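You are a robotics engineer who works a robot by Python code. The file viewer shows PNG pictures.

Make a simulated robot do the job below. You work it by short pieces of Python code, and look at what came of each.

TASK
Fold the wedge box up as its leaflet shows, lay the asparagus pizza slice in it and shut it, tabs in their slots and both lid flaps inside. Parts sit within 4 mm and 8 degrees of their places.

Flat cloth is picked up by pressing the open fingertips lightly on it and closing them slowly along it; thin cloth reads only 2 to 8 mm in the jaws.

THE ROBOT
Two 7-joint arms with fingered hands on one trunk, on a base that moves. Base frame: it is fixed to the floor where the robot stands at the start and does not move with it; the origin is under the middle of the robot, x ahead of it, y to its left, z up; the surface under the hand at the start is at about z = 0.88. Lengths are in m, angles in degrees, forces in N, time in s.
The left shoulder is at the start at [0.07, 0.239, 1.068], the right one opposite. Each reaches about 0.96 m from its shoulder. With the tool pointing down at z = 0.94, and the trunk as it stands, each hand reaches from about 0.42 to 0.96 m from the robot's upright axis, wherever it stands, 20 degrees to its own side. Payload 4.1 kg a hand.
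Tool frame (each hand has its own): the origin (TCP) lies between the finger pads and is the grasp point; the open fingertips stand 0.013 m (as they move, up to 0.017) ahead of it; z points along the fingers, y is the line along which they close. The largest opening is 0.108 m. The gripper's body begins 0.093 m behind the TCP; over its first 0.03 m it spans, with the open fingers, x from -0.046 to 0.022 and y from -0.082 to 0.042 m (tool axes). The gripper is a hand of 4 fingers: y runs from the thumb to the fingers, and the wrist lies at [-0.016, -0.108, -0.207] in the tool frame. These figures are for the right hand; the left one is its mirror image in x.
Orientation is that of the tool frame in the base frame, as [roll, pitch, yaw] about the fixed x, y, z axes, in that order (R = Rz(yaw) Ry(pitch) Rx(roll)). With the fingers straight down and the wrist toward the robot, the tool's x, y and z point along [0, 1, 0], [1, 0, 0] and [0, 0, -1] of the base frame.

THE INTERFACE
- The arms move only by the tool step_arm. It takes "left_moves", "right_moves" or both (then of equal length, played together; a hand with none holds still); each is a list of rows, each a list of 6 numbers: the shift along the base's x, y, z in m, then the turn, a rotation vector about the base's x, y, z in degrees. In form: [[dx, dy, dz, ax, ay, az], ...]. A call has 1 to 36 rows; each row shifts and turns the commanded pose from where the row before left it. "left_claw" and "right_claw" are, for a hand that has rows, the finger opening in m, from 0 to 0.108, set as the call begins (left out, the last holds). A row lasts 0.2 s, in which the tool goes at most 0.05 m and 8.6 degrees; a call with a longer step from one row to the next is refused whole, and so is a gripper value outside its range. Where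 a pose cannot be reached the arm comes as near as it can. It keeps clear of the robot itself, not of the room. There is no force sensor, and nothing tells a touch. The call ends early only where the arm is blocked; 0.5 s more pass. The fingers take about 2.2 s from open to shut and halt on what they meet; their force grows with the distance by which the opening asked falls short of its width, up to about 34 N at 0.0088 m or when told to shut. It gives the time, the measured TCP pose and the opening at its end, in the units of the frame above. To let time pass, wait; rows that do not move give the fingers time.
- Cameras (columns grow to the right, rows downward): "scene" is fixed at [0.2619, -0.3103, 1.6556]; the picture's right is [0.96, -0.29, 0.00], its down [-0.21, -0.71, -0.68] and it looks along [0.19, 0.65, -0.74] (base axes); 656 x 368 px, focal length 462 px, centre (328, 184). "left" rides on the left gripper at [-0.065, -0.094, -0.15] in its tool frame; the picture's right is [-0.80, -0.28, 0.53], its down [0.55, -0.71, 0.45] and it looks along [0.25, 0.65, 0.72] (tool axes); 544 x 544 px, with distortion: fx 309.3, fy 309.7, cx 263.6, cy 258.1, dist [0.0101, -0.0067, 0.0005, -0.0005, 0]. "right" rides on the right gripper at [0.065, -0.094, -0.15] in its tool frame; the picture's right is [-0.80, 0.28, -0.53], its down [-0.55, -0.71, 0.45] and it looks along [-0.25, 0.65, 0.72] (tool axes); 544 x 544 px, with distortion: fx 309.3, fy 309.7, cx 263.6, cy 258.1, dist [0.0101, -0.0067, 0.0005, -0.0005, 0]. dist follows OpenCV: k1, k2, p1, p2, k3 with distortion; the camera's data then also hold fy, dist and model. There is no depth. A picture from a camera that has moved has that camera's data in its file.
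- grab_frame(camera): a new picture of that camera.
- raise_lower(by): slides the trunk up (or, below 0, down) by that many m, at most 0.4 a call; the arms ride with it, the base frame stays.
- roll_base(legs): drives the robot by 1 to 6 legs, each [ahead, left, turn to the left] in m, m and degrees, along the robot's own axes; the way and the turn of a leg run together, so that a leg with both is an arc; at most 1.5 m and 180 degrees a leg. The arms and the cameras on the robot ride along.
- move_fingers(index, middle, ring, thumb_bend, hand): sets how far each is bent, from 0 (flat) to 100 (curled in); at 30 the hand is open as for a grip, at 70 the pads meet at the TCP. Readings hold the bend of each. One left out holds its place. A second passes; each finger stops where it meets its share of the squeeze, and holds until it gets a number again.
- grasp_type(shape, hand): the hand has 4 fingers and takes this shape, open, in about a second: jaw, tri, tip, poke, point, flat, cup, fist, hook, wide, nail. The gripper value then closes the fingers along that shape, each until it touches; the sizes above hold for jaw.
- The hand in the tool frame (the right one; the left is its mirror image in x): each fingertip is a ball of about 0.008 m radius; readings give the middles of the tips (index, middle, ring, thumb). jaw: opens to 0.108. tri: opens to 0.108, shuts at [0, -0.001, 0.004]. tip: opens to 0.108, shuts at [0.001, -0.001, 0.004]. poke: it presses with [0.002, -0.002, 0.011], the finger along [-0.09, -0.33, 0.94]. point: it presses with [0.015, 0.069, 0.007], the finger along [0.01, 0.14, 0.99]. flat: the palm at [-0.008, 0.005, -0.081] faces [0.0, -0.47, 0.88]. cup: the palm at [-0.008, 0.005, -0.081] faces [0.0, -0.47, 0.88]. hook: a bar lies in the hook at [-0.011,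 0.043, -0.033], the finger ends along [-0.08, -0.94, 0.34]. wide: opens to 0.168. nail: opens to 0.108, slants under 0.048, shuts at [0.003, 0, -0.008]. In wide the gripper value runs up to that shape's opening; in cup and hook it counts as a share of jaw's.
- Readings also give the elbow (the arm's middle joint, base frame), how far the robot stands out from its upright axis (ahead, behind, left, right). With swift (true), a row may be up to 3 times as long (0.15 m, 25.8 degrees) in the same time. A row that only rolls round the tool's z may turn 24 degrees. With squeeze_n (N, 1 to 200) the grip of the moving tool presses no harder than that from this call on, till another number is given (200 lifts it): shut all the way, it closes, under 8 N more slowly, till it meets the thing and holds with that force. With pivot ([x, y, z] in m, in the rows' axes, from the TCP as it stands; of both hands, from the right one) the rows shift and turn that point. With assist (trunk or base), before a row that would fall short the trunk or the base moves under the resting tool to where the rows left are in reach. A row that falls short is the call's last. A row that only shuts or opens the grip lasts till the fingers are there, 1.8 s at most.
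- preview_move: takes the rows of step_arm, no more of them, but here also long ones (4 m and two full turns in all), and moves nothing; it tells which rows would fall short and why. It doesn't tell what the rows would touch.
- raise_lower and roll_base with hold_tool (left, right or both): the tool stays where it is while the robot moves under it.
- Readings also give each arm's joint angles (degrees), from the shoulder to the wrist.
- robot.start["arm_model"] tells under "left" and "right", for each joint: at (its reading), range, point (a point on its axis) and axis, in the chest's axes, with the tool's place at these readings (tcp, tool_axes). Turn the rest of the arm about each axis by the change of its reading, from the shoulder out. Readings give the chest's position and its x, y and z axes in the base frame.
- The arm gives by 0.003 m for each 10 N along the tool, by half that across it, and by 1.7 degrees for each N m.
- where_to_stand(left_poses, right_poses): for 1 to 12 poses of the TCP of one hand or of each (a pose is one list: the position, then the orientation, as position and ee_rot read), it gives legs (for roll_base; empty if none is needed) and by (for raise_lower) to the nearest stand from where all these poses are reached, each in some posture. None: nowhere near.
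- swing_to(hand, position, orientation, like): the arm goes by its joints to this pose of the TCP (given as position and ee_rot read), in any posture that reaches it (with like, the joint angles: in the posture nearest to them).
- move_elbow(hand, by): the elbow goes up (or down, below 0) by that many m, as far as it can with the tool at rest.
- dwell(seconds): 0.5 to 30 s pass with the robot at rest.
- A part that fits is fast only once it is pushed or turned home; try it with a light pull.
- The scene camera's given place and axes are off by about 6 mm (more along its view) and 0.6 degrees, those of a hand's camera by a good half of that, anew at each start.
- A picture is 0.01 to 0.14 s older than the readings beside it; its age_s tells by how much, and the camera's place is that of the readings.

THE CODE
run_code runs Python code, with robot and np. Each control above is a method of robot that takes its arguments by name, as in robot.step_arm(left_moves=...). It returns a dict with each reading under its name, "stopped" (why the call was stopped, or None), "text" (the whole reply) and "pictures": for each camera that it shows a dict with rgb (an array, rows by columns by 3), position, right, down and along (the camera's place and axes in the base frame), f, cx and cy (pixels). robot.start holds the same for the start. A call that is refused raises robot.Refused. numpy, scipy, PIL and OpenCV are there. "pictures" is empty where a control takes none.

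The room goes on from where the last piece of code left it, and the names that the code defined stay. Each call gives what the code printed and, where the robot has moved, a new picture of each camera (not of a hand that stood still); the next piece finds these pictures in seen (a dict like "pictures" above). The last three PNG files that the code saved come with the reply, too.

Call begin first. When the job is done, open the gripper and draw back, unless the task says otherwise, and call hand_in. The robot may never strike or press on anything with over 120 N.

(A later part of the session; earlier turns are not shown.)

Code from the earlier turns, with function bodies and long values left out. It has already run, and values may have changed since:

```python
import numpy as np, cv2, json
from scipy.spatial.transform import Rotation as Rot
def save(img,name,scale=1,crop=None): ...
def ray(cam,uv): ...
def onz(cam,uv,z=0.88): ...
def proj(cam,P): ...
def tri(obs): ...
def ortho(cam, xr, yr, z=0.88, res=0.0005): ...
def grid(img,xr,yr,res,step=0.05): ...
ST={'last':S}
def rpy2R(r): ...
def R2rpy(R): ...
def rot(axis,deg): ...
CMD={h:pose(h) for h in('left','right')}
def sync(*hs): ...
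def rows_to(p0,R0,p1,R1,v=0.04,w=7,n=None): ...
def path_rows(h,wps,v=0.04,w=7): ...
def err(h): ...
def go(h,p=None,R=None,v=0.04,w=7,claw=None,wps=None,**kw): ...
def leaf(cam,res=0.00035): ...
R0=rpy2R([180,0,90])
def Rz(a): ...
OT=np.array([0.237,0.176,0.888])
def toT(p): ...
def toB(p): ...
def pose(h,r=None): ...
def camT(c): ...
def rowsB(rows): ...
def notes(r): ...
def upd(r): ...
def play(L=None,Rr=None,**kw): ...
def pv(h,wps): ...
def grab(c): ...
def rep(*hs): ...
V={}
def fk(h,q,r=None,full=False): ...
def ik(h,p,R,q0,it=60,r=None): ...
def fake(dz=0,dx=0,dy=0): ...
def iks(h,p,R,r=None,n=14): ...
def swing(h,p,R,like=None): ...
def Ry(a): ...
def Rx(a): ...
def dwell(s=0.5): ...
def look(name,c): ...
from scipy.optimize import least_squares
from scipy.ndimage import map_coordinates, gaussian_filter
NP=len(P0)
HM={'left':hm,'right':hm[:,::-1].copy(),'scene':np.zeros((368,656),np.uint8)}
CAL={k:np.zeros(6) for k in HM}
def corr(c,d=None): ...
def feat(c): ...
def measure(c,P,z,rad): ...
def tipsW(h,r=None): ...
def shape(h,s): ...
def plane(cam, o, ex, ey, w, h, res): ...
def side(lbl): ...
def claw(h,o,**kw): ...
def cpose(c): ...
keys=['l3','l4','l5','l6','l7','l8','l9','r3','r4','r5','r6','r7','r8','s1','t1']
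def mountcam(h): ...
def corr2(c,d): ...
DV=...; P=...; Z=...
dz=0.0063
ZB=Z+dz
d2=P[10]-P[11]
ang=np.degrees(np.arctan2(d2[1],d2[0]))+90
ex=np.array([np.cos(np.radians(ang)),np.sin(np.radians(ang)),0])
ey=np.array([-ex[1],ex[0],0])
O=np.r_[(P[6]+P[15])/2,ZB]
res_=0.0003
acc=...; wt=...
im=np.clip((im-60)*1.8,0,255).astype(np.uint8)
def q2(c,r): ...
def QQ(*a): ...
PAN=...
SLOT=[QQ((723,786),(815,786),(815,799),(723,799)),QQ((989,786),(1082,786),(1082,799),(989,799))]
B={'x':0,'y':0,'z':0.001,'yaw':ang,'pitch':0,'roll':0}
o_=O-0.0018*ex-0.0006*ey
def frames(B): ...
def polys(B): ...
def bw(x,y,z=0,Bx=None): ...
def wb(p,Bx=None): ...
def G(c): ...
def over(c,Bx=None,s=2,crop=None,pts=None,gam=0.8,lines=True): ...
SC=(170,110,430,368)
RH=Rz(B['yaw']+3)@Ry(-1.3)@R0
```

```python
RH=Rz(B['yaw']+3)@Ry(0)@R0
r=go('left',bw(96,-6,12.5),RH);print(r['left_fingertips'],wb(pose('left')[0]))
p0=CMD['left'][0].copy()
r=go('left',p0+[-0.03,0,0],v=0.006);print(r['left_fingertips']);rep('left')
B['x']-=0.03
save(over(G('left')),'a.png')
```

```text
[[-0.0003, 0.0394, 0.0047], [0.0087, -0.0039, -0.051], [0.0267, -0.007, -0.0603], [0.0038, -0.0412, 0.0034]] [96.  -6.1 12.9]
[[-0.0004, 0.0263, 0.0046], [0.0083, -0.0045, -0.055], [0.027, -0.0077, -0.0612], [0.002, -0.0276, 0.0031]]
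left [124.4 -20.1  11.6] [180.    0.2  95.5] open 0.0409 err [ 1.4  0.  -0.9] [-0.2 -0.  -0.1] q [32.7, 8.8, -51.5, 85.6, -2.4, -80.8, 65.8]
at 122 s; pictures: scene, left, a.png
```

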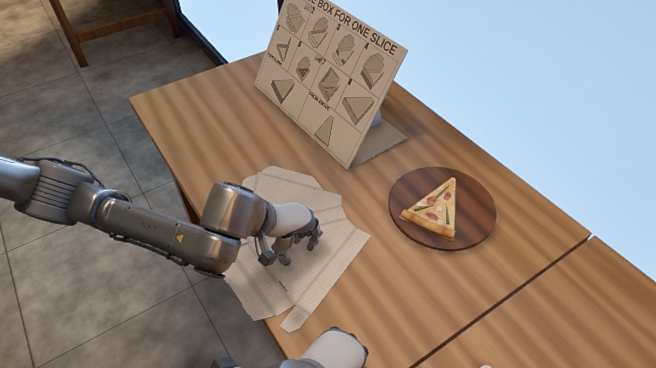

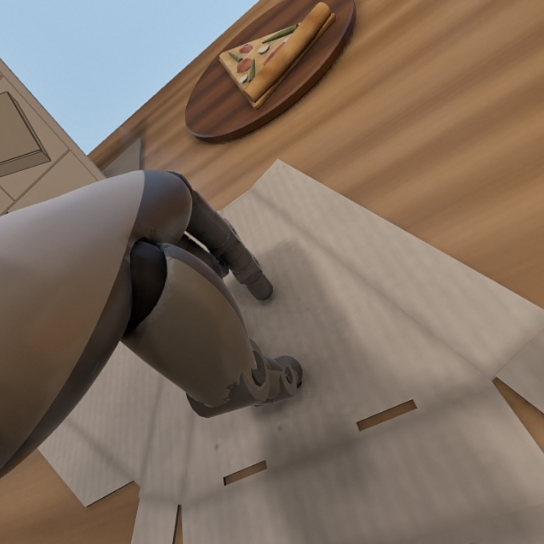

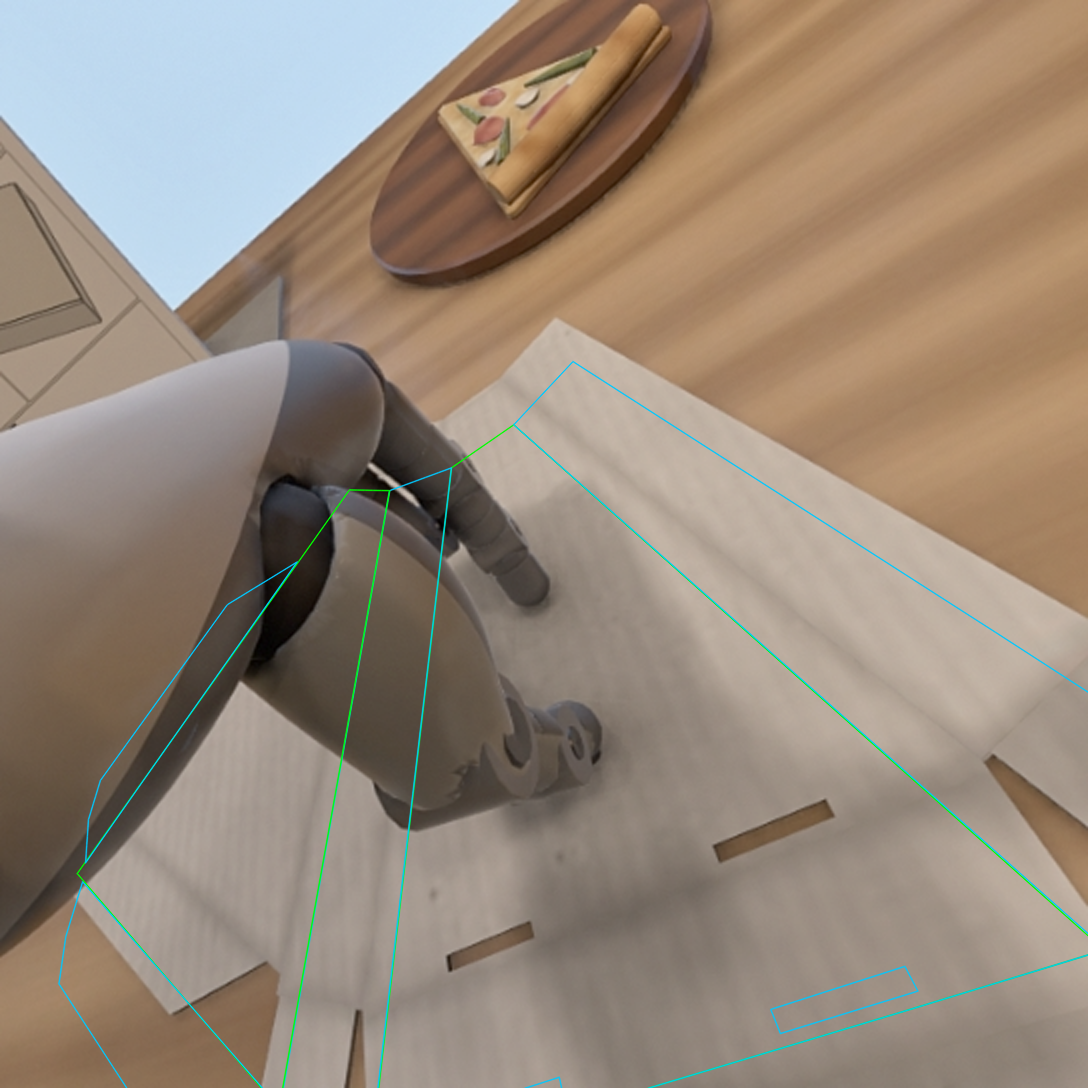

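```python
B['x']+=0.03
print(ST['last']['text'])
r=go('left',CMD['left'][0]+[0,0,0.02],v=0.01);dwell(1);r=ST['last'];print(r['left_opening'],r['left_fingertips'],r['left_bend'])
```

```text
time_s: 121.6
left_position: [0.3619, 0.1927, 0.8933]
left_ee_rot: [180.0, 0.2, 112.3]
left_opening: 0.0409
left_shape: tip
left_bend: [56.0, 95.0, 96.0, 55.0]
left_fingertips: [[-0.0004, 0.0263, 0.0046], [0.0083, -0.0045, -0.055], [0.027, -0.0077, -0.0612], [0.002, -0.0276, 0.0031]]
left_joint angles: [32.7, 8.8, -51.5, 85.6, -2.4, -80.8, 65.8]
left_elbow: [-0.0344, 0.3368, 1.0548]
right_position: [0.3348, -0.0853, 0.9809]
right_ee_rot: [179.8, 0.1, 126.8]
right_opening: 0.0
right_shape: poke
right_bend: [71.0, 93.0, 95.0, 100.0]
right_fingertips: [[0.0023, 0.0008, 0.0027], [-0.0102, -0.0036, -0.0511], [-0.0264, -0.0072, -0.0595], [0.0063, -0.0038, -0.0436]]
right_joint angles: [22.7, 64.4, -50.9, 128.2, 26.9, -58.4, 51.7]
right_elbow: [0.11, -0.4727, 1.2082]
left joints allow a turn about the tool's z of: [150.0, -60.0]
trunk travel left (down, up): [-0.874, 0.066]
robot x, y, heading: [-0.249, 0.0073, 16.9]
stands out: [0.695, 0.289, 0.325, 0.642]
chest position: [-0.2457, 0.0082, 1.3661]
chest axes: [[0.9565, 0.2917, -0.003], [-0.2917, 0.9565, 0.0015], [0.0033, -0.0006, 1.0]]
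0.0682 [[0.0001, 0.0391, 0.0042], [0.0089, -0.0037, -0.0512], [0.0266, -0.0074, -0.06], [0.0042, -0.0409, 0.0032]] [45.0, 93.0, 95.0, 44.0]
at 124 s; pictures: scene, left
```

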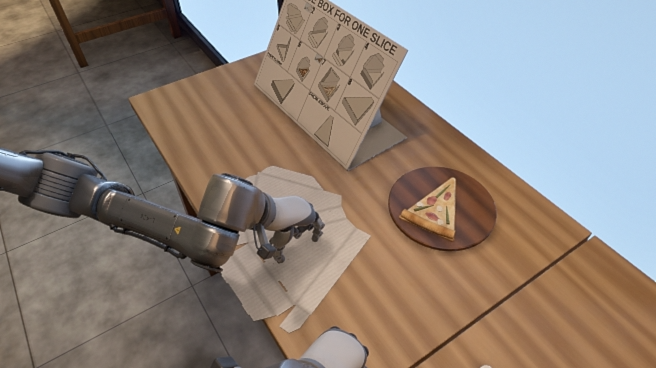

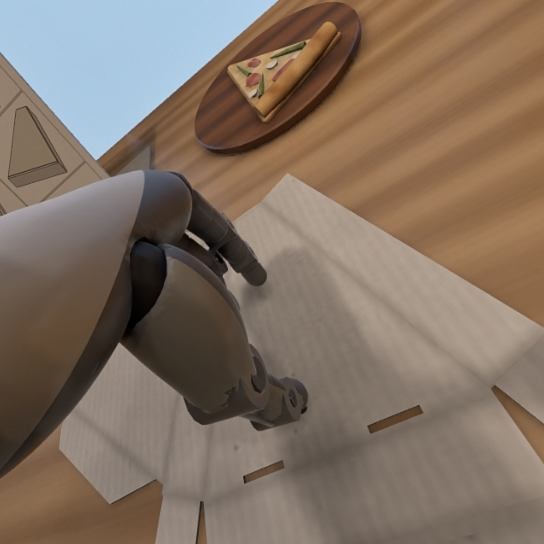

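```python
def fing(h,i=None,m=None,r=None,t=None):
    kw={k:v for k,v in(('index',i),('middle',m),('ring',r),('thumb_bend',t)) if v is not None}
    return upd(robot.move_fingers(hand=h,**kw))
go('left',[0.13,0.08,0.09],Rz(-48)@Ry(-38)@R0)
go('right',[0.12,-0.12,0.07],R0)
ims=[]
shape('right','point');dwell(1);ims.append(side('point'))
fing('right',t=0);dwell(1.5);ims.append(side('point t0'))
fing('right',i=0,t=100);dwell(1.5);ims.append(side('i0 t100'))
shape('right','jaw');dwell(1);fing('right',30,100,100,100);dwell(1.5);ims.append(side('jaw 30,100,100,100'))
fing('right',30,100,100,0);dwell(1.5);ims.append(side('jaw 30,100,100,0'))
shape('right','flat');dwell(1.5);ims.append(side('flat'))
save(np.vstack([np.hstack(ims[:3]),np.hstack(ims[3:])]),'a.png')
```

```text
point 0.1036 [28.0, 98.0, 100.0, 98.0] [[0.0148, 0.068, 0.0001], [-0.0104, -0.0077, -0.0589], [-0.0267, -0.0112, -0.0687], [0.011, 0.034, -0.0292]]
point t0 0.1375 [28.0, 100.0, 100.0, 3.0] [[0.0148, 0.068, 0.0001], [-0.0099, -0.0069, -0.0611], [-0.0267, -0.0112, -0.0687], [-0.0101, -0.0828, -0.0085]]
i0 t100 0.0523 [0.0, 100.0, 100.0, 100.0] [[0.013, 0.1041, -0.0269], [-0.0093, -0.0075, -0.0623], [-0.0267, -0.0112, -0.0687], [0.0122, 0.0381, -0.0354]]
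jaw 30,100,100,100 0.0288 [29.0, 94.0, 93.0, 100.0] [[0.0091, 0.0637, 0.0026], [-0.0108, -0.0168, -0.0498], [-0.0245, -0.0231, -0.0529], [0.0117, 0.0365, -0.0326]]
jaw 30,100,100,0 0.1295 [30.0, 100.0, 100.0, 3.0] [[0.0085, 0.061, 0.0041], [-0.0102, -0.0079, -0.0619], [-0.0267, -0.0103, -0.0681], [-0.0102, -0.083, -0.0069]]
flat 0.0 [2.0, 0.0, 0.0, 70.0] [[0.0126, 0.0986, -0.0206], [-0.0119, 0.1151, -0.0204], [-0.0349, 0.1056, -0.0268], [0.0139, 0.0532, -0.0298]]
at 146 s; pictures: scene, right, left, a.png
```

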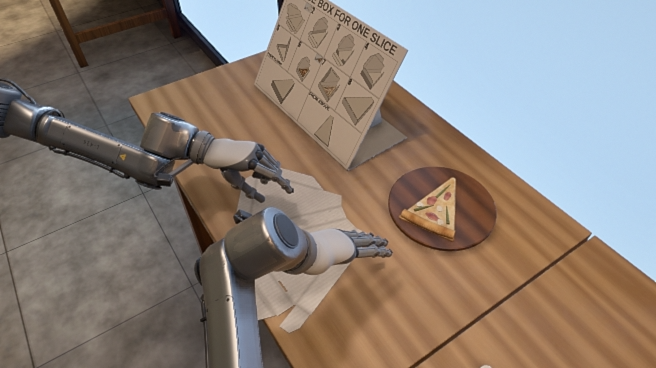

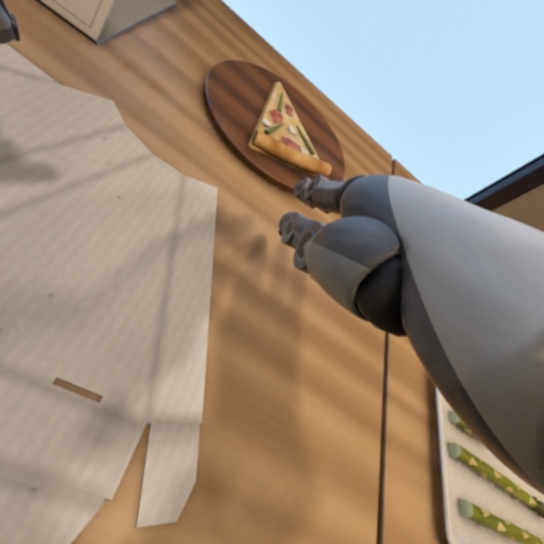

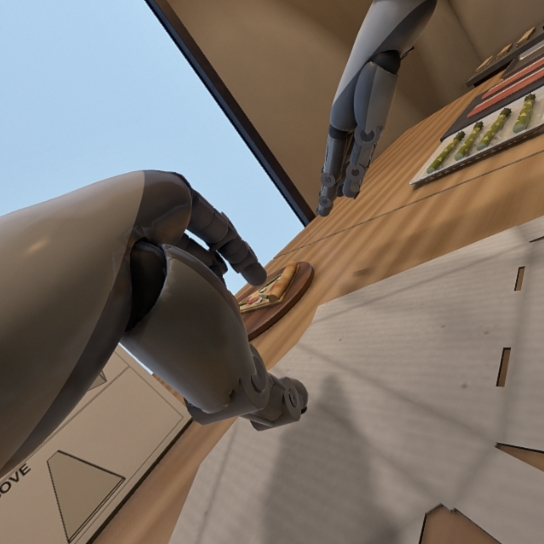

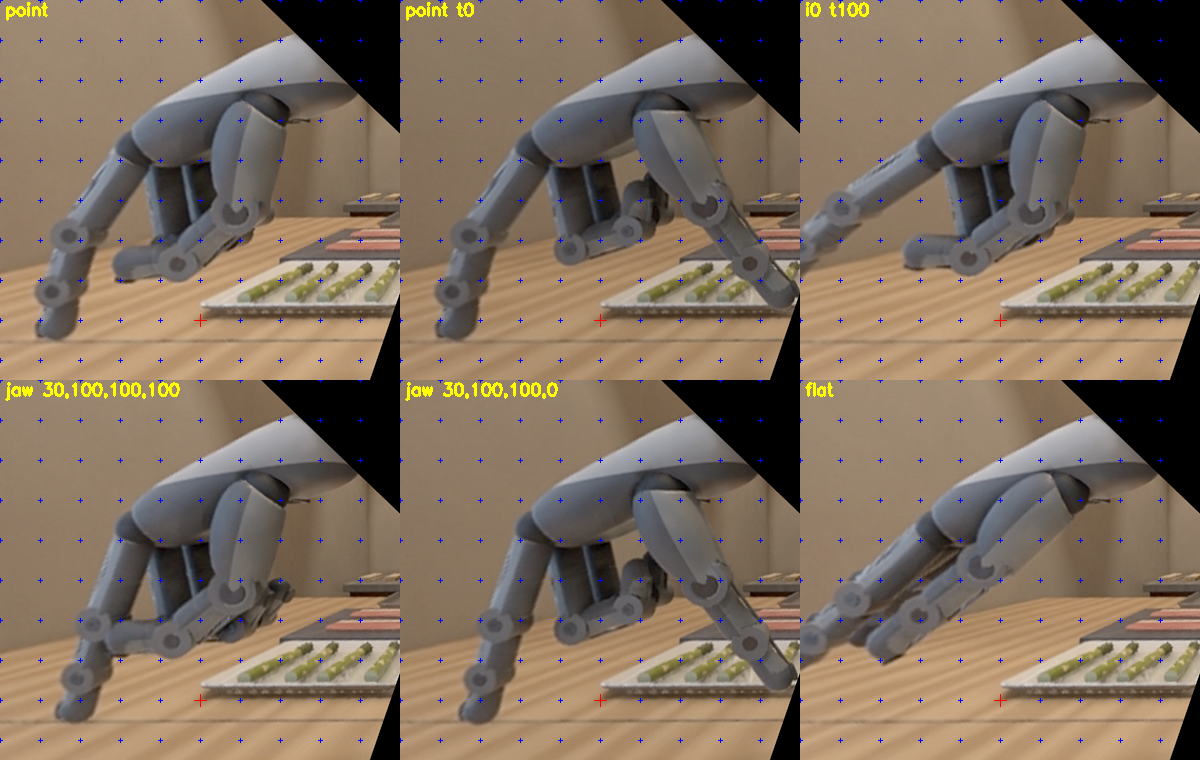

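```python
def ftip(h,i=0): return np.array(ST['last'][h+'_fingertips'][i])
def tcp4(tip,R,off): return np.array(tip)-R@off
def ori(psi,pitch=0,roll=0): return Rz(psi)@Ry(pitch)@Rx(roll)@R0
def tipnow(h,i=0):
    p,R=pose(h);return p+R@ftip(h,i)
go('right',[0.02,-0.26,0.10],ori(30))
shape('left','point');dwell(1.5);offL=ftip('left');print(offL)
RH=ori(-10,-3)
go('left',tcp4(bw(85,10,40),RH,offL),RH)
go('left',tcp4(bw(85,10,14),RH,offL),RH)
for z in (11,9,8,7,6):
    r=go('left',tcp4(bw(85,10,z),RH,offL));print(z,wb(tipnow('left')),err('left')[0],r['left_fingertips'][0],r['left_bend'])
r=go('left',CMD['left'][0]+[-0.03,0,0],v=0.006);print(wb(tipnow('left')),err('left')[0],r['left_fingertips'][0],r['left_bend'])
save(over(G('scene'),s=3,crop=SC),'b.png')
```

```text
[-0.0155  0.0683 -0.001 ]
11 [86.7  7.8 10.8] [ 1.4 -2.   0.8] [-0.0154, 0.0687, 0.0001] [28.0, 99.0, 100.0, 98.0]
9 [87.7  9.3  7.4] [ 2.4 -0.5 -0.6] [-0.0154, 0.0687, 0.0001] [28.0, 99.0, 100.0, 98.0]
8 [87.   8.3  6. ] [ 1.6 -1.6 -1. ] [-0.0154, 0.0687, 0.0001] [28.0, 99.0, 100.0, 98.0]
7 [87.1  8.9  6.2] [ 1.7 -0.9  0.2] [-0.0154, 0.0687, 0.0001] [28.0, 99.0, 100.0, 98.0]
6 [86.5  9.4  4.7] [ 1.1 -0.6 -0.4] [-0.0154, 0.0687, 0.0001] [27.0, 99.0, 100.0, 98.0]
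[56.  11.2  6.5] [ 2.4 -0.4  0.7] [-0.0155, 0.0668, -0.0007] [28.0, 99.0, 100.0, 98.0]
at 158 s; pictures: scene, right, left, b.png
```

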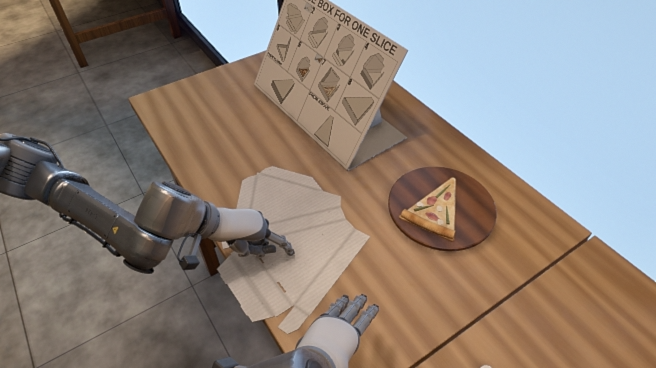

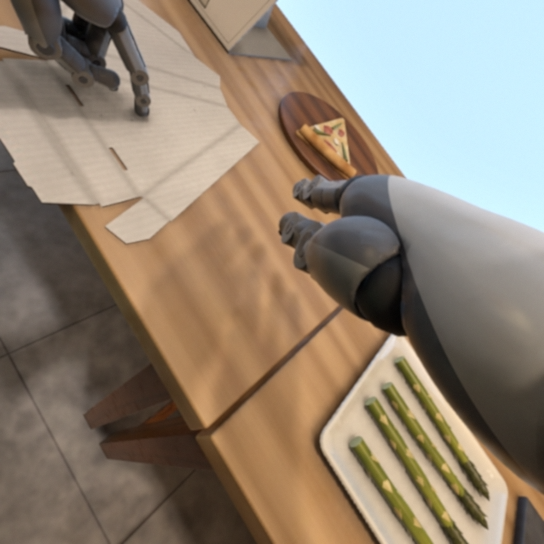

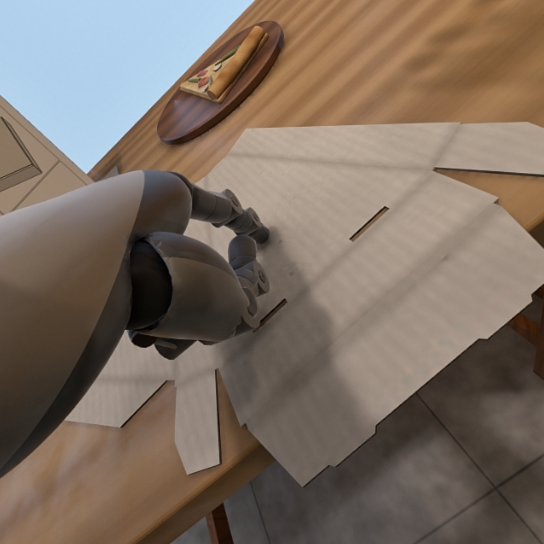

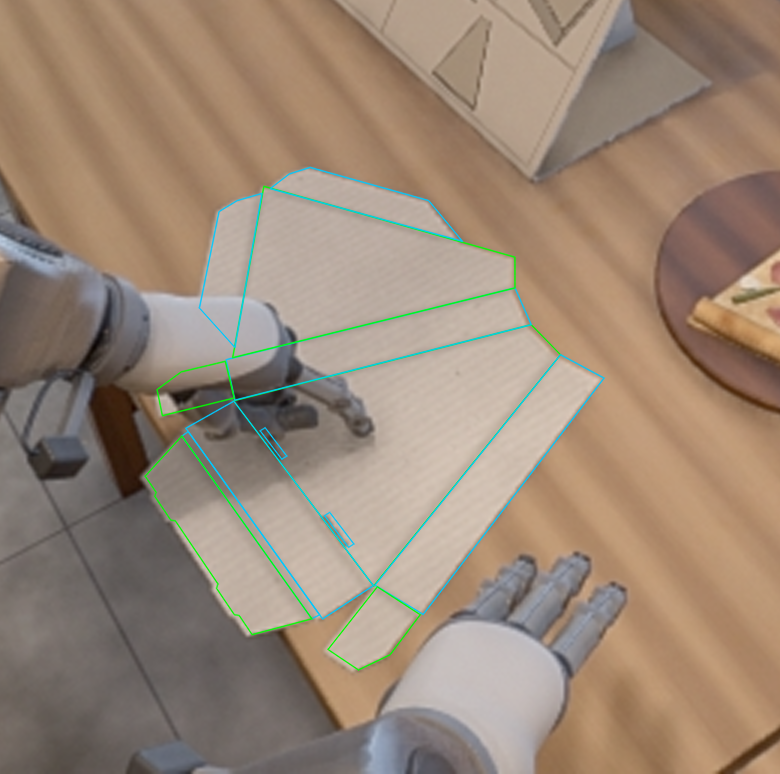

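```python
go('left',CMD['left'][0]+[0,0,0.015])
go('left',tcp4(bw(90,10,14),RH,offL),RH)
ims=[]
for z in (10,8,6,4,2,0):
    r=go('left',tcp4(bw(90,10,z),RH,offL));dwell(0.5);r=ST['last'];print(z,wb(tipnow('left')),err('left'),r['left_fingertips'][0],r['left_bend'])
    c=G('right');u=proj(c,bw(90,10,20))[0].astype(int);ims.append(over(c,s=5,crop=(u[0]-40,u[1]-50,u[0]+40,u[1]+30),pts=[tipnow('left')],lines=False))
    if err('left')[0][2]>3: break
save(np.hstack(ims[:3]) if len(ims)<6 else np.vstack([np.hstack(ims[:3]),np.hstack(ims[3:])]),'a.png')
```

```text
10 [90.9 11.  11.7] (array([2.3, 0.9, 2. ]), array([ 0.1, -0.1, -0.1])) [-0.0155, 0.0668, -0.0007] [28.0, 99.0, 100.0, 98.0]
8 [90.3 10.6  8.8] (array([1.8, 0.5, 1. ]), array([ 0.1, -0.2, -0.1])) [-0.0155, 0.0668, -0.0007] [28.0, 99.0, 100.0, 98.0]
6 [91.3 10.8  6.9] (array([1.1, 0.7, 0.2]), array([ 0.1, -0.2, -0.1])) [-0.0152, 0.0685, -0.0015] [28.0, 99.0, 100.0, 98.0]
4 [91.4  9.3  6.4] (array([ 1.5, -1.1,  3. ]), array([-0.2, -0.5,  0. ])) [-0.0151, 0.0681, 0.0002] [28.0, 99.0, 100.0, 98.0]
2 [92.6 10.6  4.7] (array([2.7, 0.3, 2.8]), array([-0.5, -0.8,  0. ])) [-0.0151, 0.0681, 0.0002] [27.0, 99.0, 100.0, 98.0]
0 [91.7 10.3  5.6] (array([ 1.8, -0.2,  5.2]), array([-0.4, -1.2,  0.1])) [-0.0151, 0.0681, 0.0002] [27.0, 99.0, 100.0, 98.0]
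at 166 s; pictures: scene, left, a.png
```

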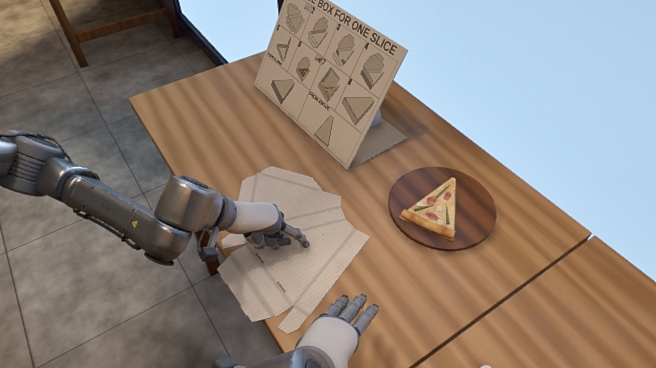

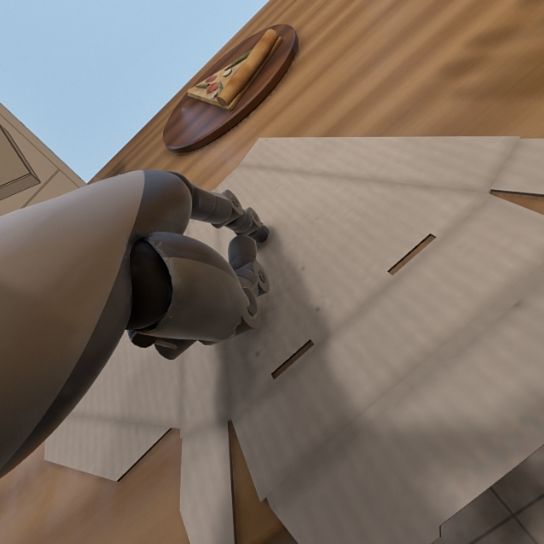

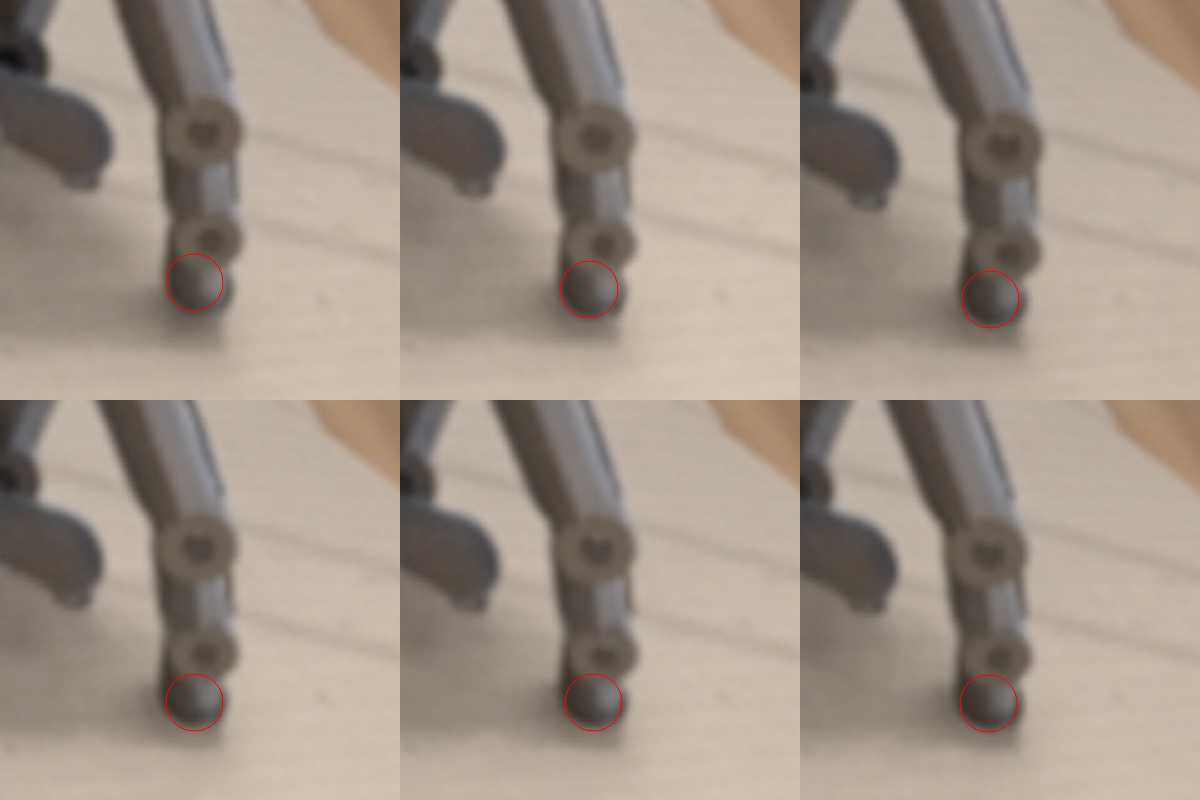

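```python
go('left',tcp4(bw(90,10,2.5),RH,offL))
r=go('left',CMD['left'][0]+[-0.03,0,0],v=0.005);print(wb(tipnow('left')),err('left'),r['left_fingertips'][0],r['left_bend'])
save(over(G('scene'),s=3,crop=SC),'b.png')
```

```text
[63.1 11.2  5. ] (array([ 4.1, -0.9,  2.7]), array([-0.2, -0.8,  0. ])) [-0.0148, 0.0671, 0.0001] [29.0, 99.0, 100.0, 98.0]
at 168 s; pictures: scene, left, b.png
```

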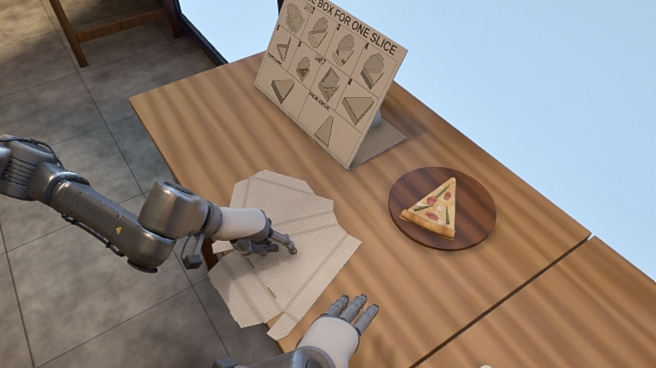

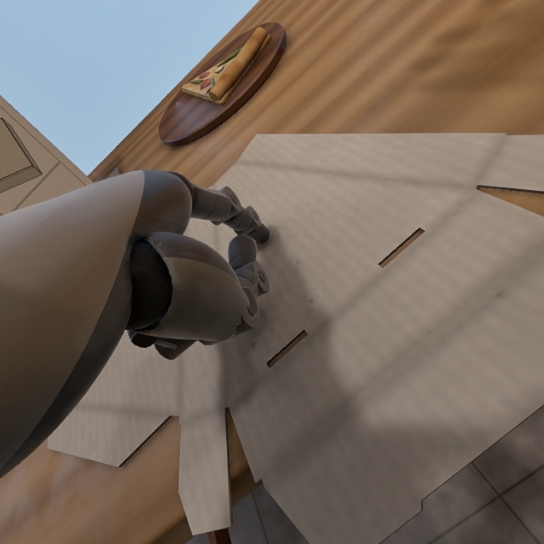

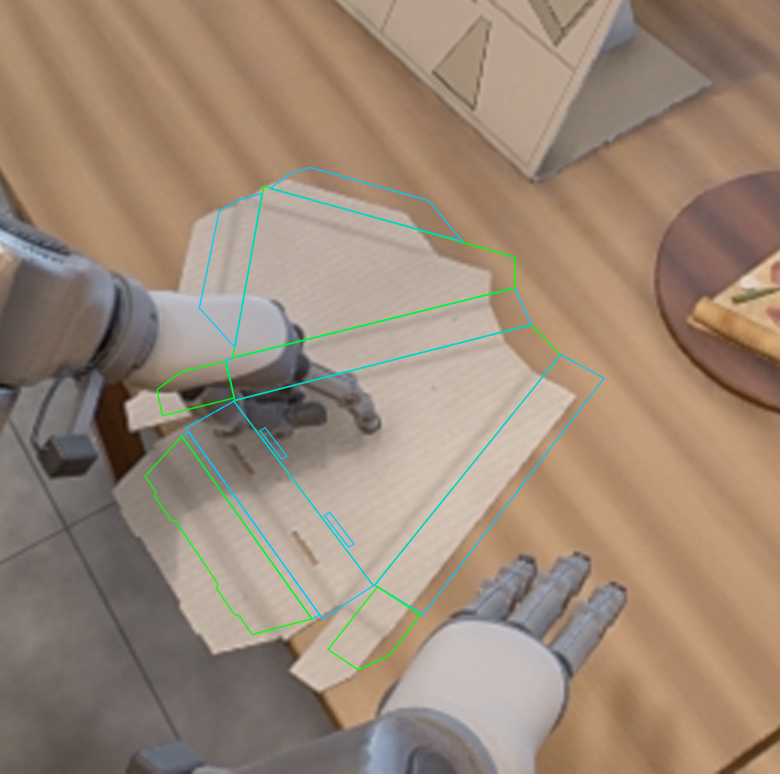

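```python
from matplotlib.path import Path as MP
```

```text
Traceback (most recent call last):
  File "code33", line 2, in <module>
    from matplotlib.path import Path as MP
ModuleNotFoundError: No module named 'matplotlib'
at 168 s; pictures: none, as the robot has not moved
```

```python
def inpoly(pts,pg):
    x,y=pts[:,0],pts[:,1];ins=np.zeros(len(pts),bool)
    for i in range(len(pg)):
        a,b=pg[i],pg[(i+1)%len(pg)]
        if a[1]!=b[1]: ins^=((a[1]>y)!=(b[1]>y))&(x<(b[0]-a[0])*(y-a[1])/(b[1]-a[1])+a[0])
    return ins
def hidden(c,W,F,skip=None):
    hid=np.zeros(len(W),bool)
    for k in PAN:
        R,t=F[k];o=(c['position']-t)@R;q=(W-t)@R
        s=o[2]/(o[2]-q[:,2]+1e-12);X=o+(q-o)*s[:,None];d=np.linalg.norm(q-o,axis=1)*(1-s)
        hid|=(s>0)&(d>0.003)&inpoly(X,PAN[k][2])
    return hid
def samples(step=0.006):
    out=[]
    for k,(par,hg,pg) in PAN.items():
        for i in range(len(pg)):
            a,b=pg[i],pg[(i+1)%len(pg)];L=np.linalg.norm(b-a)
            if L<0.011: continue
            t=(b-a)/L;n=np.array([t[1],-t[0],0])
            if inpoly(((a+b)/2+0.0005*n)[None],pg)[0]: n=-n
            crease=any(inpoly(((a+b)/2+0.0012*n)[None],PAN[j][2])[0] for j in PAN if j!=k)
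            for s in np.linspace(0.003,L-0.003,max(2,int(L/step))): out.append((k,a+s*t,t,n,crease))
    return out
SM=samples();SK=np.array([s[0] for s in SM]);SP=np.array([s[1] for s in SM]);STn=np.array([s[2] for s in SM]);SN=np.array([s[3] for s in SM]);SCr=np.array([s[4] for s in SM])
def wpts(Bx,loc,idx=None):
    F=frames(Bx);W=np.zeros_like(loc);K=SK if idx is None else SK[idx]
    for k in F:
        m=K==k;W[m]=loc[m]@F[k][0].T+F[k][1]
    return W
def edges(c,Bx,rad,pan=None,mode='wood'):
    F=frames(Bx);W=wpts(Bx,SP);ok=~hidden(c,W,F)&((W-c['position'])@c['along']>0.03)
    if pan: ok&=np.isin(SK,pan)
    u=proj(c,W);tt=proj(c,wpts(Bx,SP+0.001*STn))-u;nn=proj(c,wpts(Bx,SP+0.001*SN))-u
    tt/=np.linalg.norm(tt,axis=1)[:,None]+1e-9;n=np.c_[tt[:,1],-tt[:,0]];n*=np.sign((n*nn).sum(1))[:,None]
    im=c['rgb'].astype(float);Fe=gaussian_filter(-feat(c),0.6);Lm=gaussian_filter(np.log(im.mean(2)+8),0.6);Hh,Ww=Fe.shape;out=[]
    s=np.arange(-rad-2,rad+2.01,0.5)
    for i in np.where(ok)[0]:
        uv=u[i]+s[:,None]*n[i]
        if uv.min()<1 or uv[:,0].max()>Ww-2 or uv[:,1].max()>Hh-2: continue
        f=map_coordinates(Fe,[uv[:,1],uv[:,0]],order=1);l=map_coordinates(Lm,[uv[:,1],uv[:,0]],order=1)
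        df=np.zeros(len(s));df[3:-3]=f[6:]-f[:-6];dl=np.zeros(len(s));dl[3:-3]=l[6:]-l[:-6]
        fin=np.r_[np.zeros(3),f[:-3]];good=(fin>0.025)&(fin<0.13)
        d=df*good/0.05
        if mode=='any' and not SCr[i]: d=np.maximum(d,np.abs(dl)*good/0.2)
        k=np.argmax(d)
        if d[k]<1: continue
        w=np.clip(d-0.6*d[k],0,None);w[np.abs(np.arange(len(s))-k)>4]=0
        out.append((i,(uv*w[:,None]).sum(0)/w.sum(),n[i]))
    return out
def fit(cams,par,rads=(8,4,2.5),pan=None,mode='wood',pts=None,Bx=None,quiet=False):
    Bx=B if Bx is None else Bx;sc=np.array([0.001 if p in'xyz' else 1 for p in par]);x00=np.array([Bx[p] for p in par],float)
    for rad in (rads if cams else [0]):
        E=[edges(c,Bx,rad*(0.5 if c['name']=='scene' else 1)+0.5,pan,mode) for c in cams]
        E=[(c,np.array([e[0] for e in x]),np.array([e[1] for e in x]),np.array([e[2] for e in x])) for c,x in zip(cams,E) if len(x)]
        def res(x,parts=False):
            b=dict(Bx);b.update(zip(par,x));o=[]
            for c,I,uv,n in E: o.append(((proj(c,wpts(b,SP[I],I))-uv)*n).sum(1)*(1.5 if c['name']=='scene' else 1))
            if pts:
                pl=polys(b)
                for c,k,i,uv in pts: o.append((proj(c,pl[k][i])[0]-uv)*(0.3 if not cams else 1))
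            if parts: return o
            return np.concatenate(o+[(x-x00)/sc/40])
        sol=least_squares(res,[Bx[p] for p in par],loss='cauchy' if cams else 'soft_l1',f_scale=max(0.8,rad/3),x_scale=sc);Bx.update(zip(par,[float(v) for v in sol.x]))
    if not quiet: print({p:round(Bx[p]/s,1) for p,s in zip(par,sc)},[(len(o),round(float(np.median(np.abs(o))),2)) for o in res(sol.x,True)])
    return Bx
r=go('left',CMD['left'][0]+[-0.074,0,0],v=0.006);print(err('left'))
B['x']-=0.102
cs=[G('scene'),G('left'),G('right')]
fit(cs,['x','y','yaw'],rads=(14,8,4,2.5))
save(over(cs[0],s=3,crop=SC),'b.png');save(over(cs[1]),'a.png')
```

```text
(array([ 3.2, -1.5,  3.9]), array([-0.3, -1. ,  0.1]))
{'x': np.float64(-41.5), 'y': np.float64(-31.1), 'yaw': np.float64(0.5)} [(63, 0.88), (87, 0.98), (39, 0.34)]
at 171 s; pictures: scene, left, b.png, a.png
```

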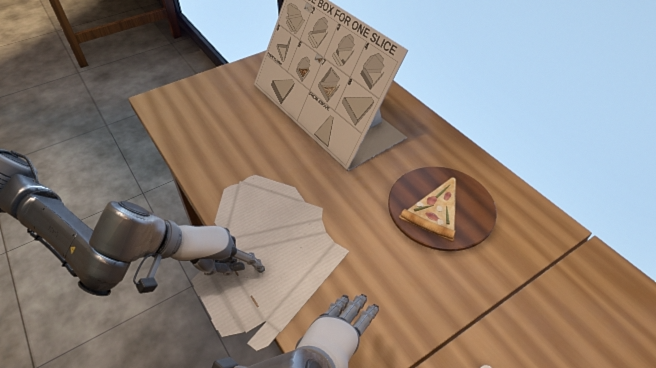

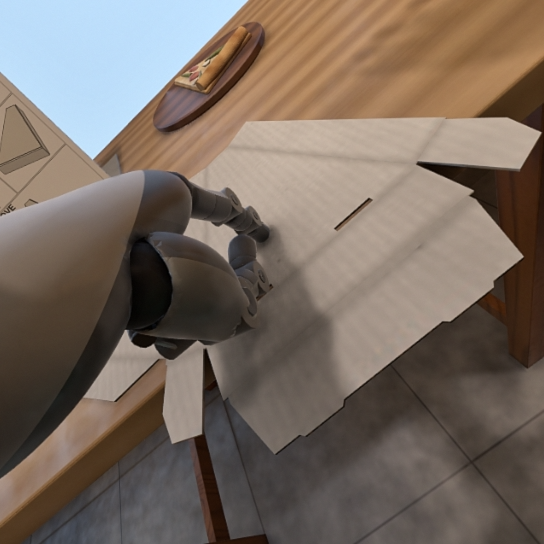

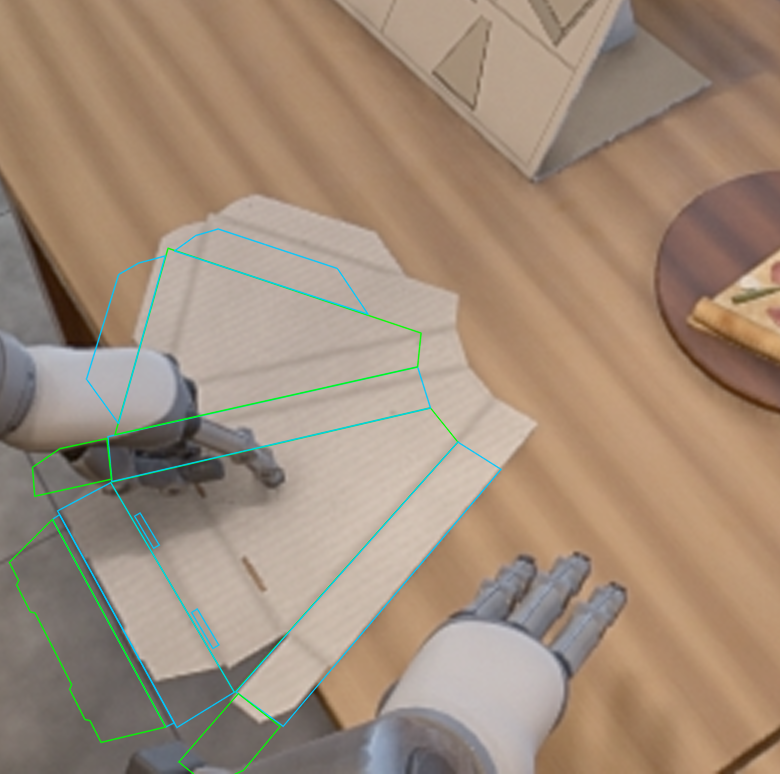

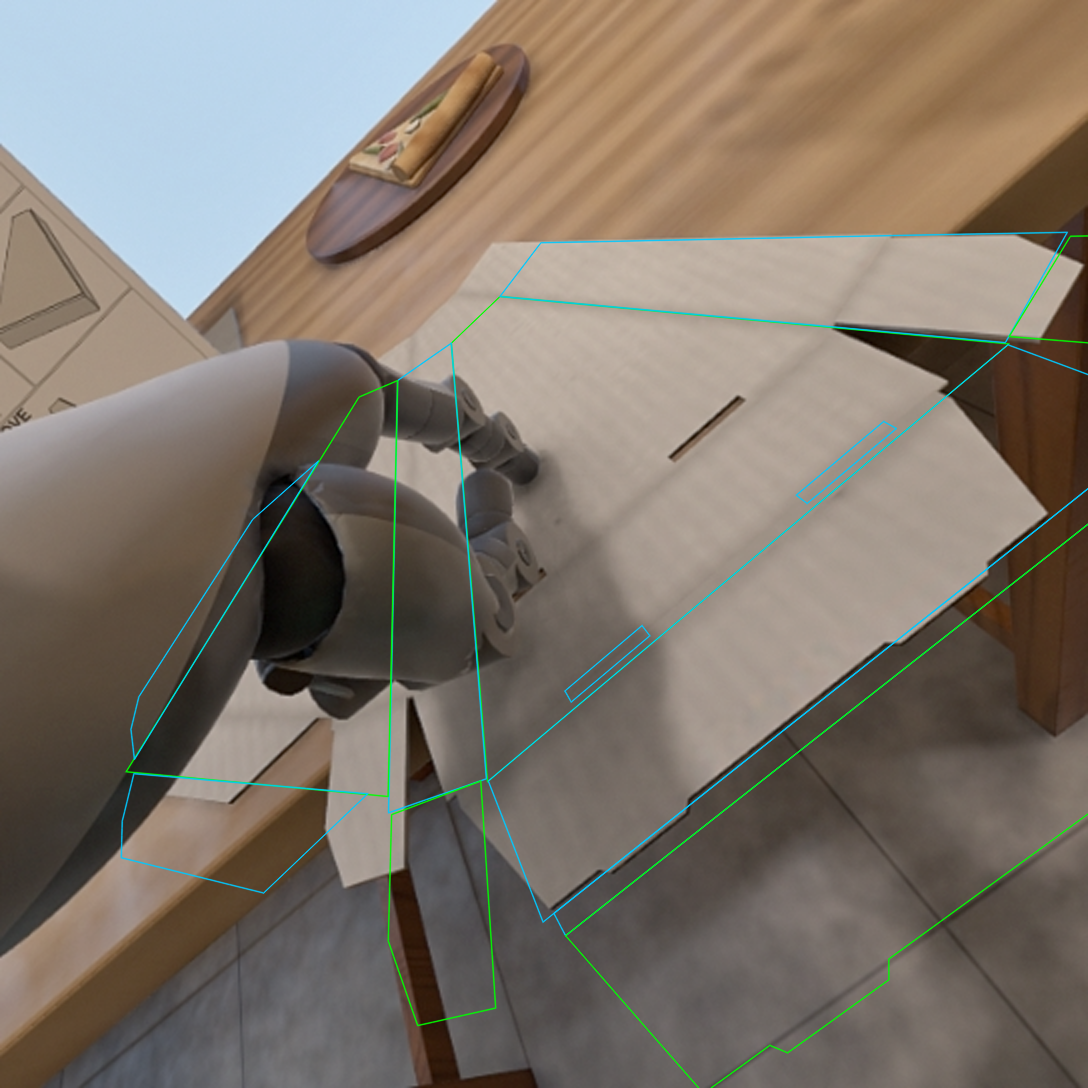

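```python
def fit(cams,par,rads=(8,4,2.5),pan=None,mode='wood',pts=None,Bx=None,quiet=False,_f=fit):
    b=_f(cams,par,rads,pan,mode,pts,Bx,True)
    n=[len(edges(c,b,1.5,pan,mode)) for c in cams]
    if not quiet: print({p:round(float(b[p])*(1000 if p in('x','y','z') else 1),1) for p in par},n)
    return b
B['x']=0.0;B['y']=-0.018
fit(cs,['x','y','yaw'],rads=(14,8,4,2.5))
go('left',CMD['left'][0]+[0,0,0.02])
RH=ori(-5,-12)
go('left',tcp4(bw(100,20,20),RH,offL),RH)
go('left',tcp4(bw(100,20,3),RH,offL),RH,v=0.008);print(wb(tipnow('left')),err('left'))
r=go('left',CMD['left'][0]+[-0.044,0,0],v=0.003);print(err('left'))
B['x']-=0.04
cs=[G('scene'),G('left'),G('right')]
fit(cs,['x','y','yaw'],rads=(20,14,8,4,2.5));print(wb(tipnow('left')))
save(over(cs[0],s=3,crop=SC),'b.png')
```

```text
{'x': -1.1, 'y': -16.4, 'yaw': 0.3} [133, 142, 94]
[102.8  19.5   7. ] (array([ 1.6, -1. ,  4.1]), array([-0.1, -0.3,  0. ]))
(array([ 3.2, -0.3,  2.7]), array([-0.1, -0.6,  0. ]))
{'x': -43.7, 'y': -16.4, 'yaw': 1.5} [121, 80, 73]
[100.7  18.1   4.9]
at 177 s; pictures: scene, left, b.png
```

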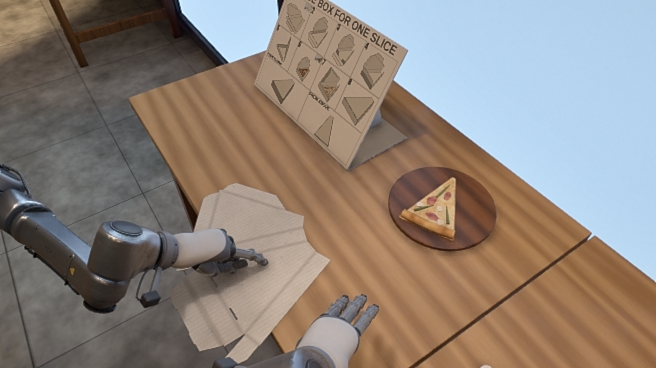

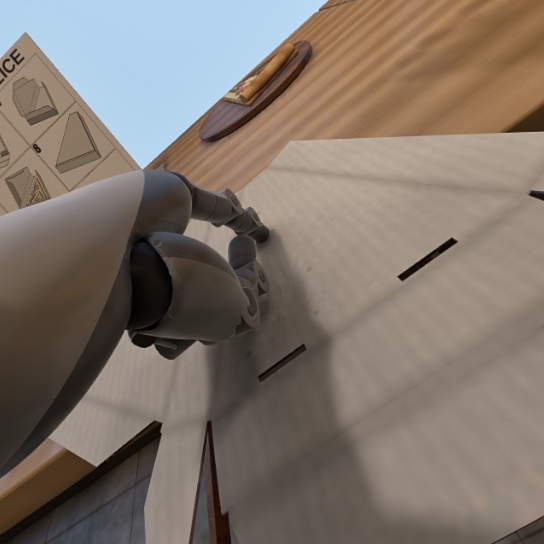

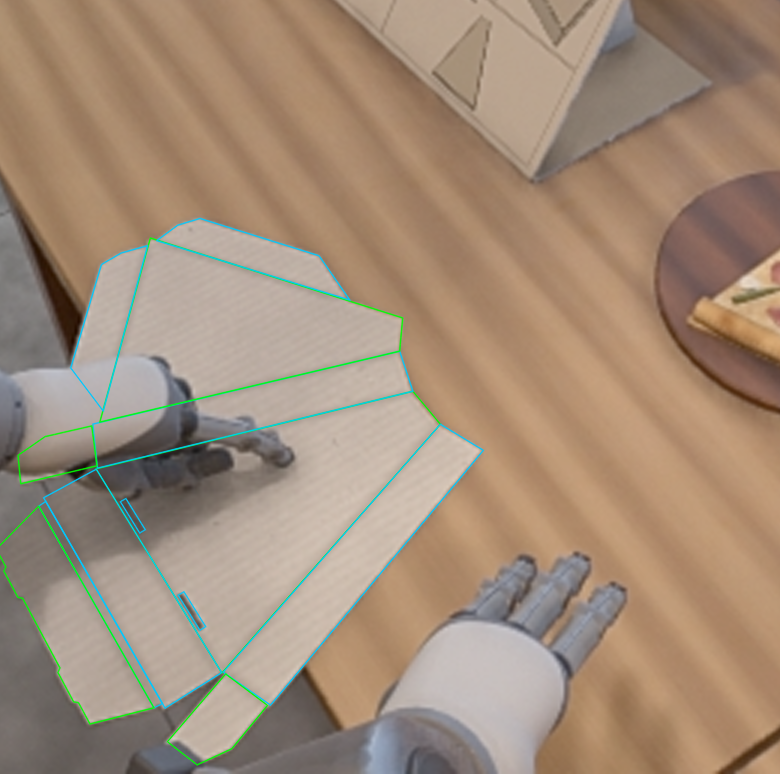

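```python
def chain(*pp):
    out=[]
    for a,b in zip(pp[:-1],pp[1:]):
        a=np.array(a,float);b=np.array(b,float);n=max(2,int(np.linalg.norm(b[:3]-a[:3])/6)+1);out+=list(np.linspace(a,b,n))
    return np.array(out)/1000
PALM=np.vstack([chain((x,22,-93,16),(x,-30,-120,19),(x*0.6-6,-75,-160,22)) for x in(7,-12,-33)]+[chain((-16,-85,-176,36),(-16,-108,-207,58))])
CAMS=chain((65,-94,-150,20),(66,-100,-160,22))
CURL=np.vstack([chain((-10,28,-85,10),(-10,18,-35,10),(-10,-14,-39,9),(-10,-8,-58,8)),chain((-30,15,-85,10),(-28,8,-42,10),(-27,-20,-45,9),(-27,-10,-65,8))])
TH100=chain((5,-28,-105,17),(7,-22,-75,17),(8,-17,-52,12),(10,12,-30,10),(12,36,-32,8))
THP=chain((5,-28,-105,17),(6,-36,-75,17),(6,-44,-50,13),(6,-18,-23,10),(6,-3,-43,8))
TH0=chain((5,-28,-105,17),(0,-40,-80,17),(-3,-53,-56,12),(-7,-74,-28,10),(-10,-83,-8,8))
IDX={'point':chain((9,35,-85,10),(12,64,-42,10),(14,71,-15,9),(15,68,0,7.5)),'i0':chain((9,35,-85,10),(11,78,-55,10),(12,95,-37,9),(13,104,-27,7.5)),'poke':chain((7,35,-85,10),(4,27,-31,10),(3,17,-6,9),(2,1,3,7.5))}
HS={'point':dict(idx=IDX['point'],curl=CURL,th=TH100),'i0':dict(idx=IDX['i0'],curl=CURL,th=TH100),'poke':dict(idx=IDX['poke'],curl=CURL,th=THP)}
def spheres(h,sh,p,R):
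    d=dict(HS[sh]);d['palm']=PALM;d['cam']=CAMS;m=np.array([-1 if h=='left' else 1,1,1])
    return {k:(p+(v[:,:3]*m)@R.T,v[:,3]) for k,v in d.items()}
def dpoly(q,pg):
    d=np.full(len(q),9.)
    for i in range(len(pg)):
        a,b=pg[i],pg[(i+1)%len(pg)];t=np.clip((q-a)@(b-a)/((b-a)@(b-a)),0,1);d=np.minimum(d,np.linalg.norm(q-a-t[:,None]*(b-a),axis=1))
    return np.where(inpoly(q,pg),np.abs(q[:,2]),d)
def clear(h,sh,p,R,Bx=None,lim=6,other=None):
    Bx=Bx or B;F=frames(Bx);out=[]
    for k,(c,r) in spheres(h,sh,p,R).items():
        for j in PAN:
            d=(dpoly((c-F[j][1])@F[j][0],PAN[j][2])-r-0.0008).min()*1000
            if d<lim: out.append('%s-%s %.0f'%(k,j,d))
        q=np.c_[np.maximum(0.003-c[:,0],0),np.maximum(np.maximum(c[:,2],-0.03-c[:,2]),0)];d=(np.linalg.norm(q,axis=1)-r).min()*1000
        if d<lim: out.append('%s-table %.0f'%(k,d))
        if other:
            for j,(c2,r2) in spheres(*other).items():
                d=(np.linalg.norm(c[:,None]-c2[None],axis=2)-r[:,None]-r2[None]).min()*1000
                if d<lim+15: out.append('%s-other.%s %.0f'%(k,j,d))
    return out
def wbx(**kw):
    b=dict(B);b.update(kw);return b
def onpanel(k,loc,Bx,off):
    # loc: flat blank coords (mm); off: mm along the panel's inner normal (negative = outer face)
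    R,t=frames(Bx)[k];return R@(np.array([loc[0],loc[1],off])/1000)+t
def wallpt(side,s,r): # side -1 right, +1 left
    return (0.9+0.947*s+0.322*r, side*(85.3-0.322*s+0.947*r))
offI0=np.array([0.013,0.104,-0.027])
RHL=ori(-35,-8);pHL=tcp4(bw(75,-12,1),RHL,offL)
print(clear('left','point',pHL+[0,0,0.005],RHL,wbx(wr=125)))
RW=ori(42,-55)
for th in(0,30,60,90,120,135):
    b=wbx(wr=th);tip=onpanel('wr',wallpt(-1,20,25),b,-8.5);p=tcp4(tip,RW,offI0)
    print(th,wb(tip),clear('right','i0',p,RW,b,other=('left','point',pHL,RHL)))
p0=tcp4(onpanel('wr',wallpt(-1,20,25),B,-20),RW,offI0)
q,e=ik('right',p0,RW,ST['last']['right_joint angles']);print(np.round(q),e,fk('right',q,full=True)[2][3:6])
print(pv('right',[([-0.12,-0.28,0.10],ori(35,-25)),(p0+[-0.05,-0.06,0],RW),(p0,RW)]))
```

```text
['idx-base -4', 'idx-table -3']
0 [  27.9 -102.5   -7.5] ['idx-wr 0', 'idx-er 1']
30 [  28.2 -103.4    6.2] ['idx-wr 0', 'idx-er 5']
60 [ 26.2 -97.6  18.5] ['idx-wr 0']
90 [ 22.5 -86.8  26.1] ['idx-wr 0']
120 [ 18.1 -73.8  27. ] ['idx-wr 0', 'idx-er 5']
135 [ 16.  -67.6  24.8] ['idx-wr 0', 'idx-er 3']
[ -5.  20. -35.  67.  -7.  42.  18.] 1.8153136174735485e-16 [[-0.4552 -0.3735  0.1163]
 [-0.3931 -0.3525  0.0276]
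 [-0.1936 -0.3199 -0.0896]]
every row is in reach
at 177 s; pictures: scene
```

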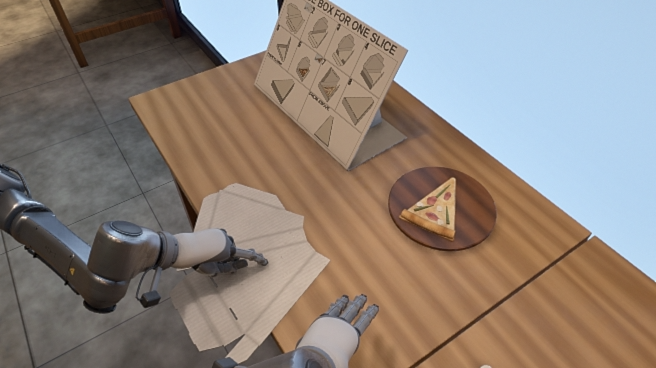

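```python
def chk(h,sh,wps,Bx=None,other=None,lim=5):
    p,R=CMD[h];worst={}
    for row in path_rows(h,wps,0.008,3):
        p=p+np.array(row[:3]);R=Rot.from_rotvec(row[3:],degrees=True).as_matrix()@R
        for s in clear(h,sh,p,R,Bx,lim,other):
            k,v=s.split();worst[k]=min(worst.get(k,99),float(v))
    return worst
go('left',CMD['left'][0]+[0,0,0.018],v=0.01)
go('left',pHL+[0,0,0.016],RHL)
go('left',pHL,RHL,v=0.008);print(wb(tipnow('left')),err('left'))
shape('right','point');dwell(1);fing('right',i=0);dwell(1);print(ST['last']['right_fingertips'])
wps=[([-0.16,-0.30,0.08],ori(38,-30)),(p0+[-0.05,-0.06,0],RW),(p0,RW)]
w=chk('right','i0',wps,other=('left','point',pHL,RHL));print(w)
if not w:
    go('right',wps=wps,v=0.03);rep('right');print(wb(tipnow('right')))
cs=[G('scene'),G('left'),G('right')]
fit(cs,['x','y','yaw'])
```

```text
[ 79.1 -12.1   5.4] (array([2.4, 1.2, 3. ]), array([-0.5, -0.6,  0.1]))
[[0.0129, 0.1062, -0.0294], [-0.0111, -0.0085, -0.0612], [-0.0272, -0.0109, -0.0679], [0.0111, 0.0338, -0.0292]]
{}
right [ -32.4 -153.  -121.6] [125.1  -0.1 131.8] open 0.0553 err [-0.1 -0.1 -1.9] [ 0.   0.1 -0.2] q [-4.9, 21.3, -37.8, 68.0, -2.6, 41.6, 15.7]
[  27.4 -102.5  -21.2]
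{'x': -48.0, 'y': -15.8, 'yaw': 1.3} [111, 65, 11]
at 189 s; pictures: scene, right, left
```

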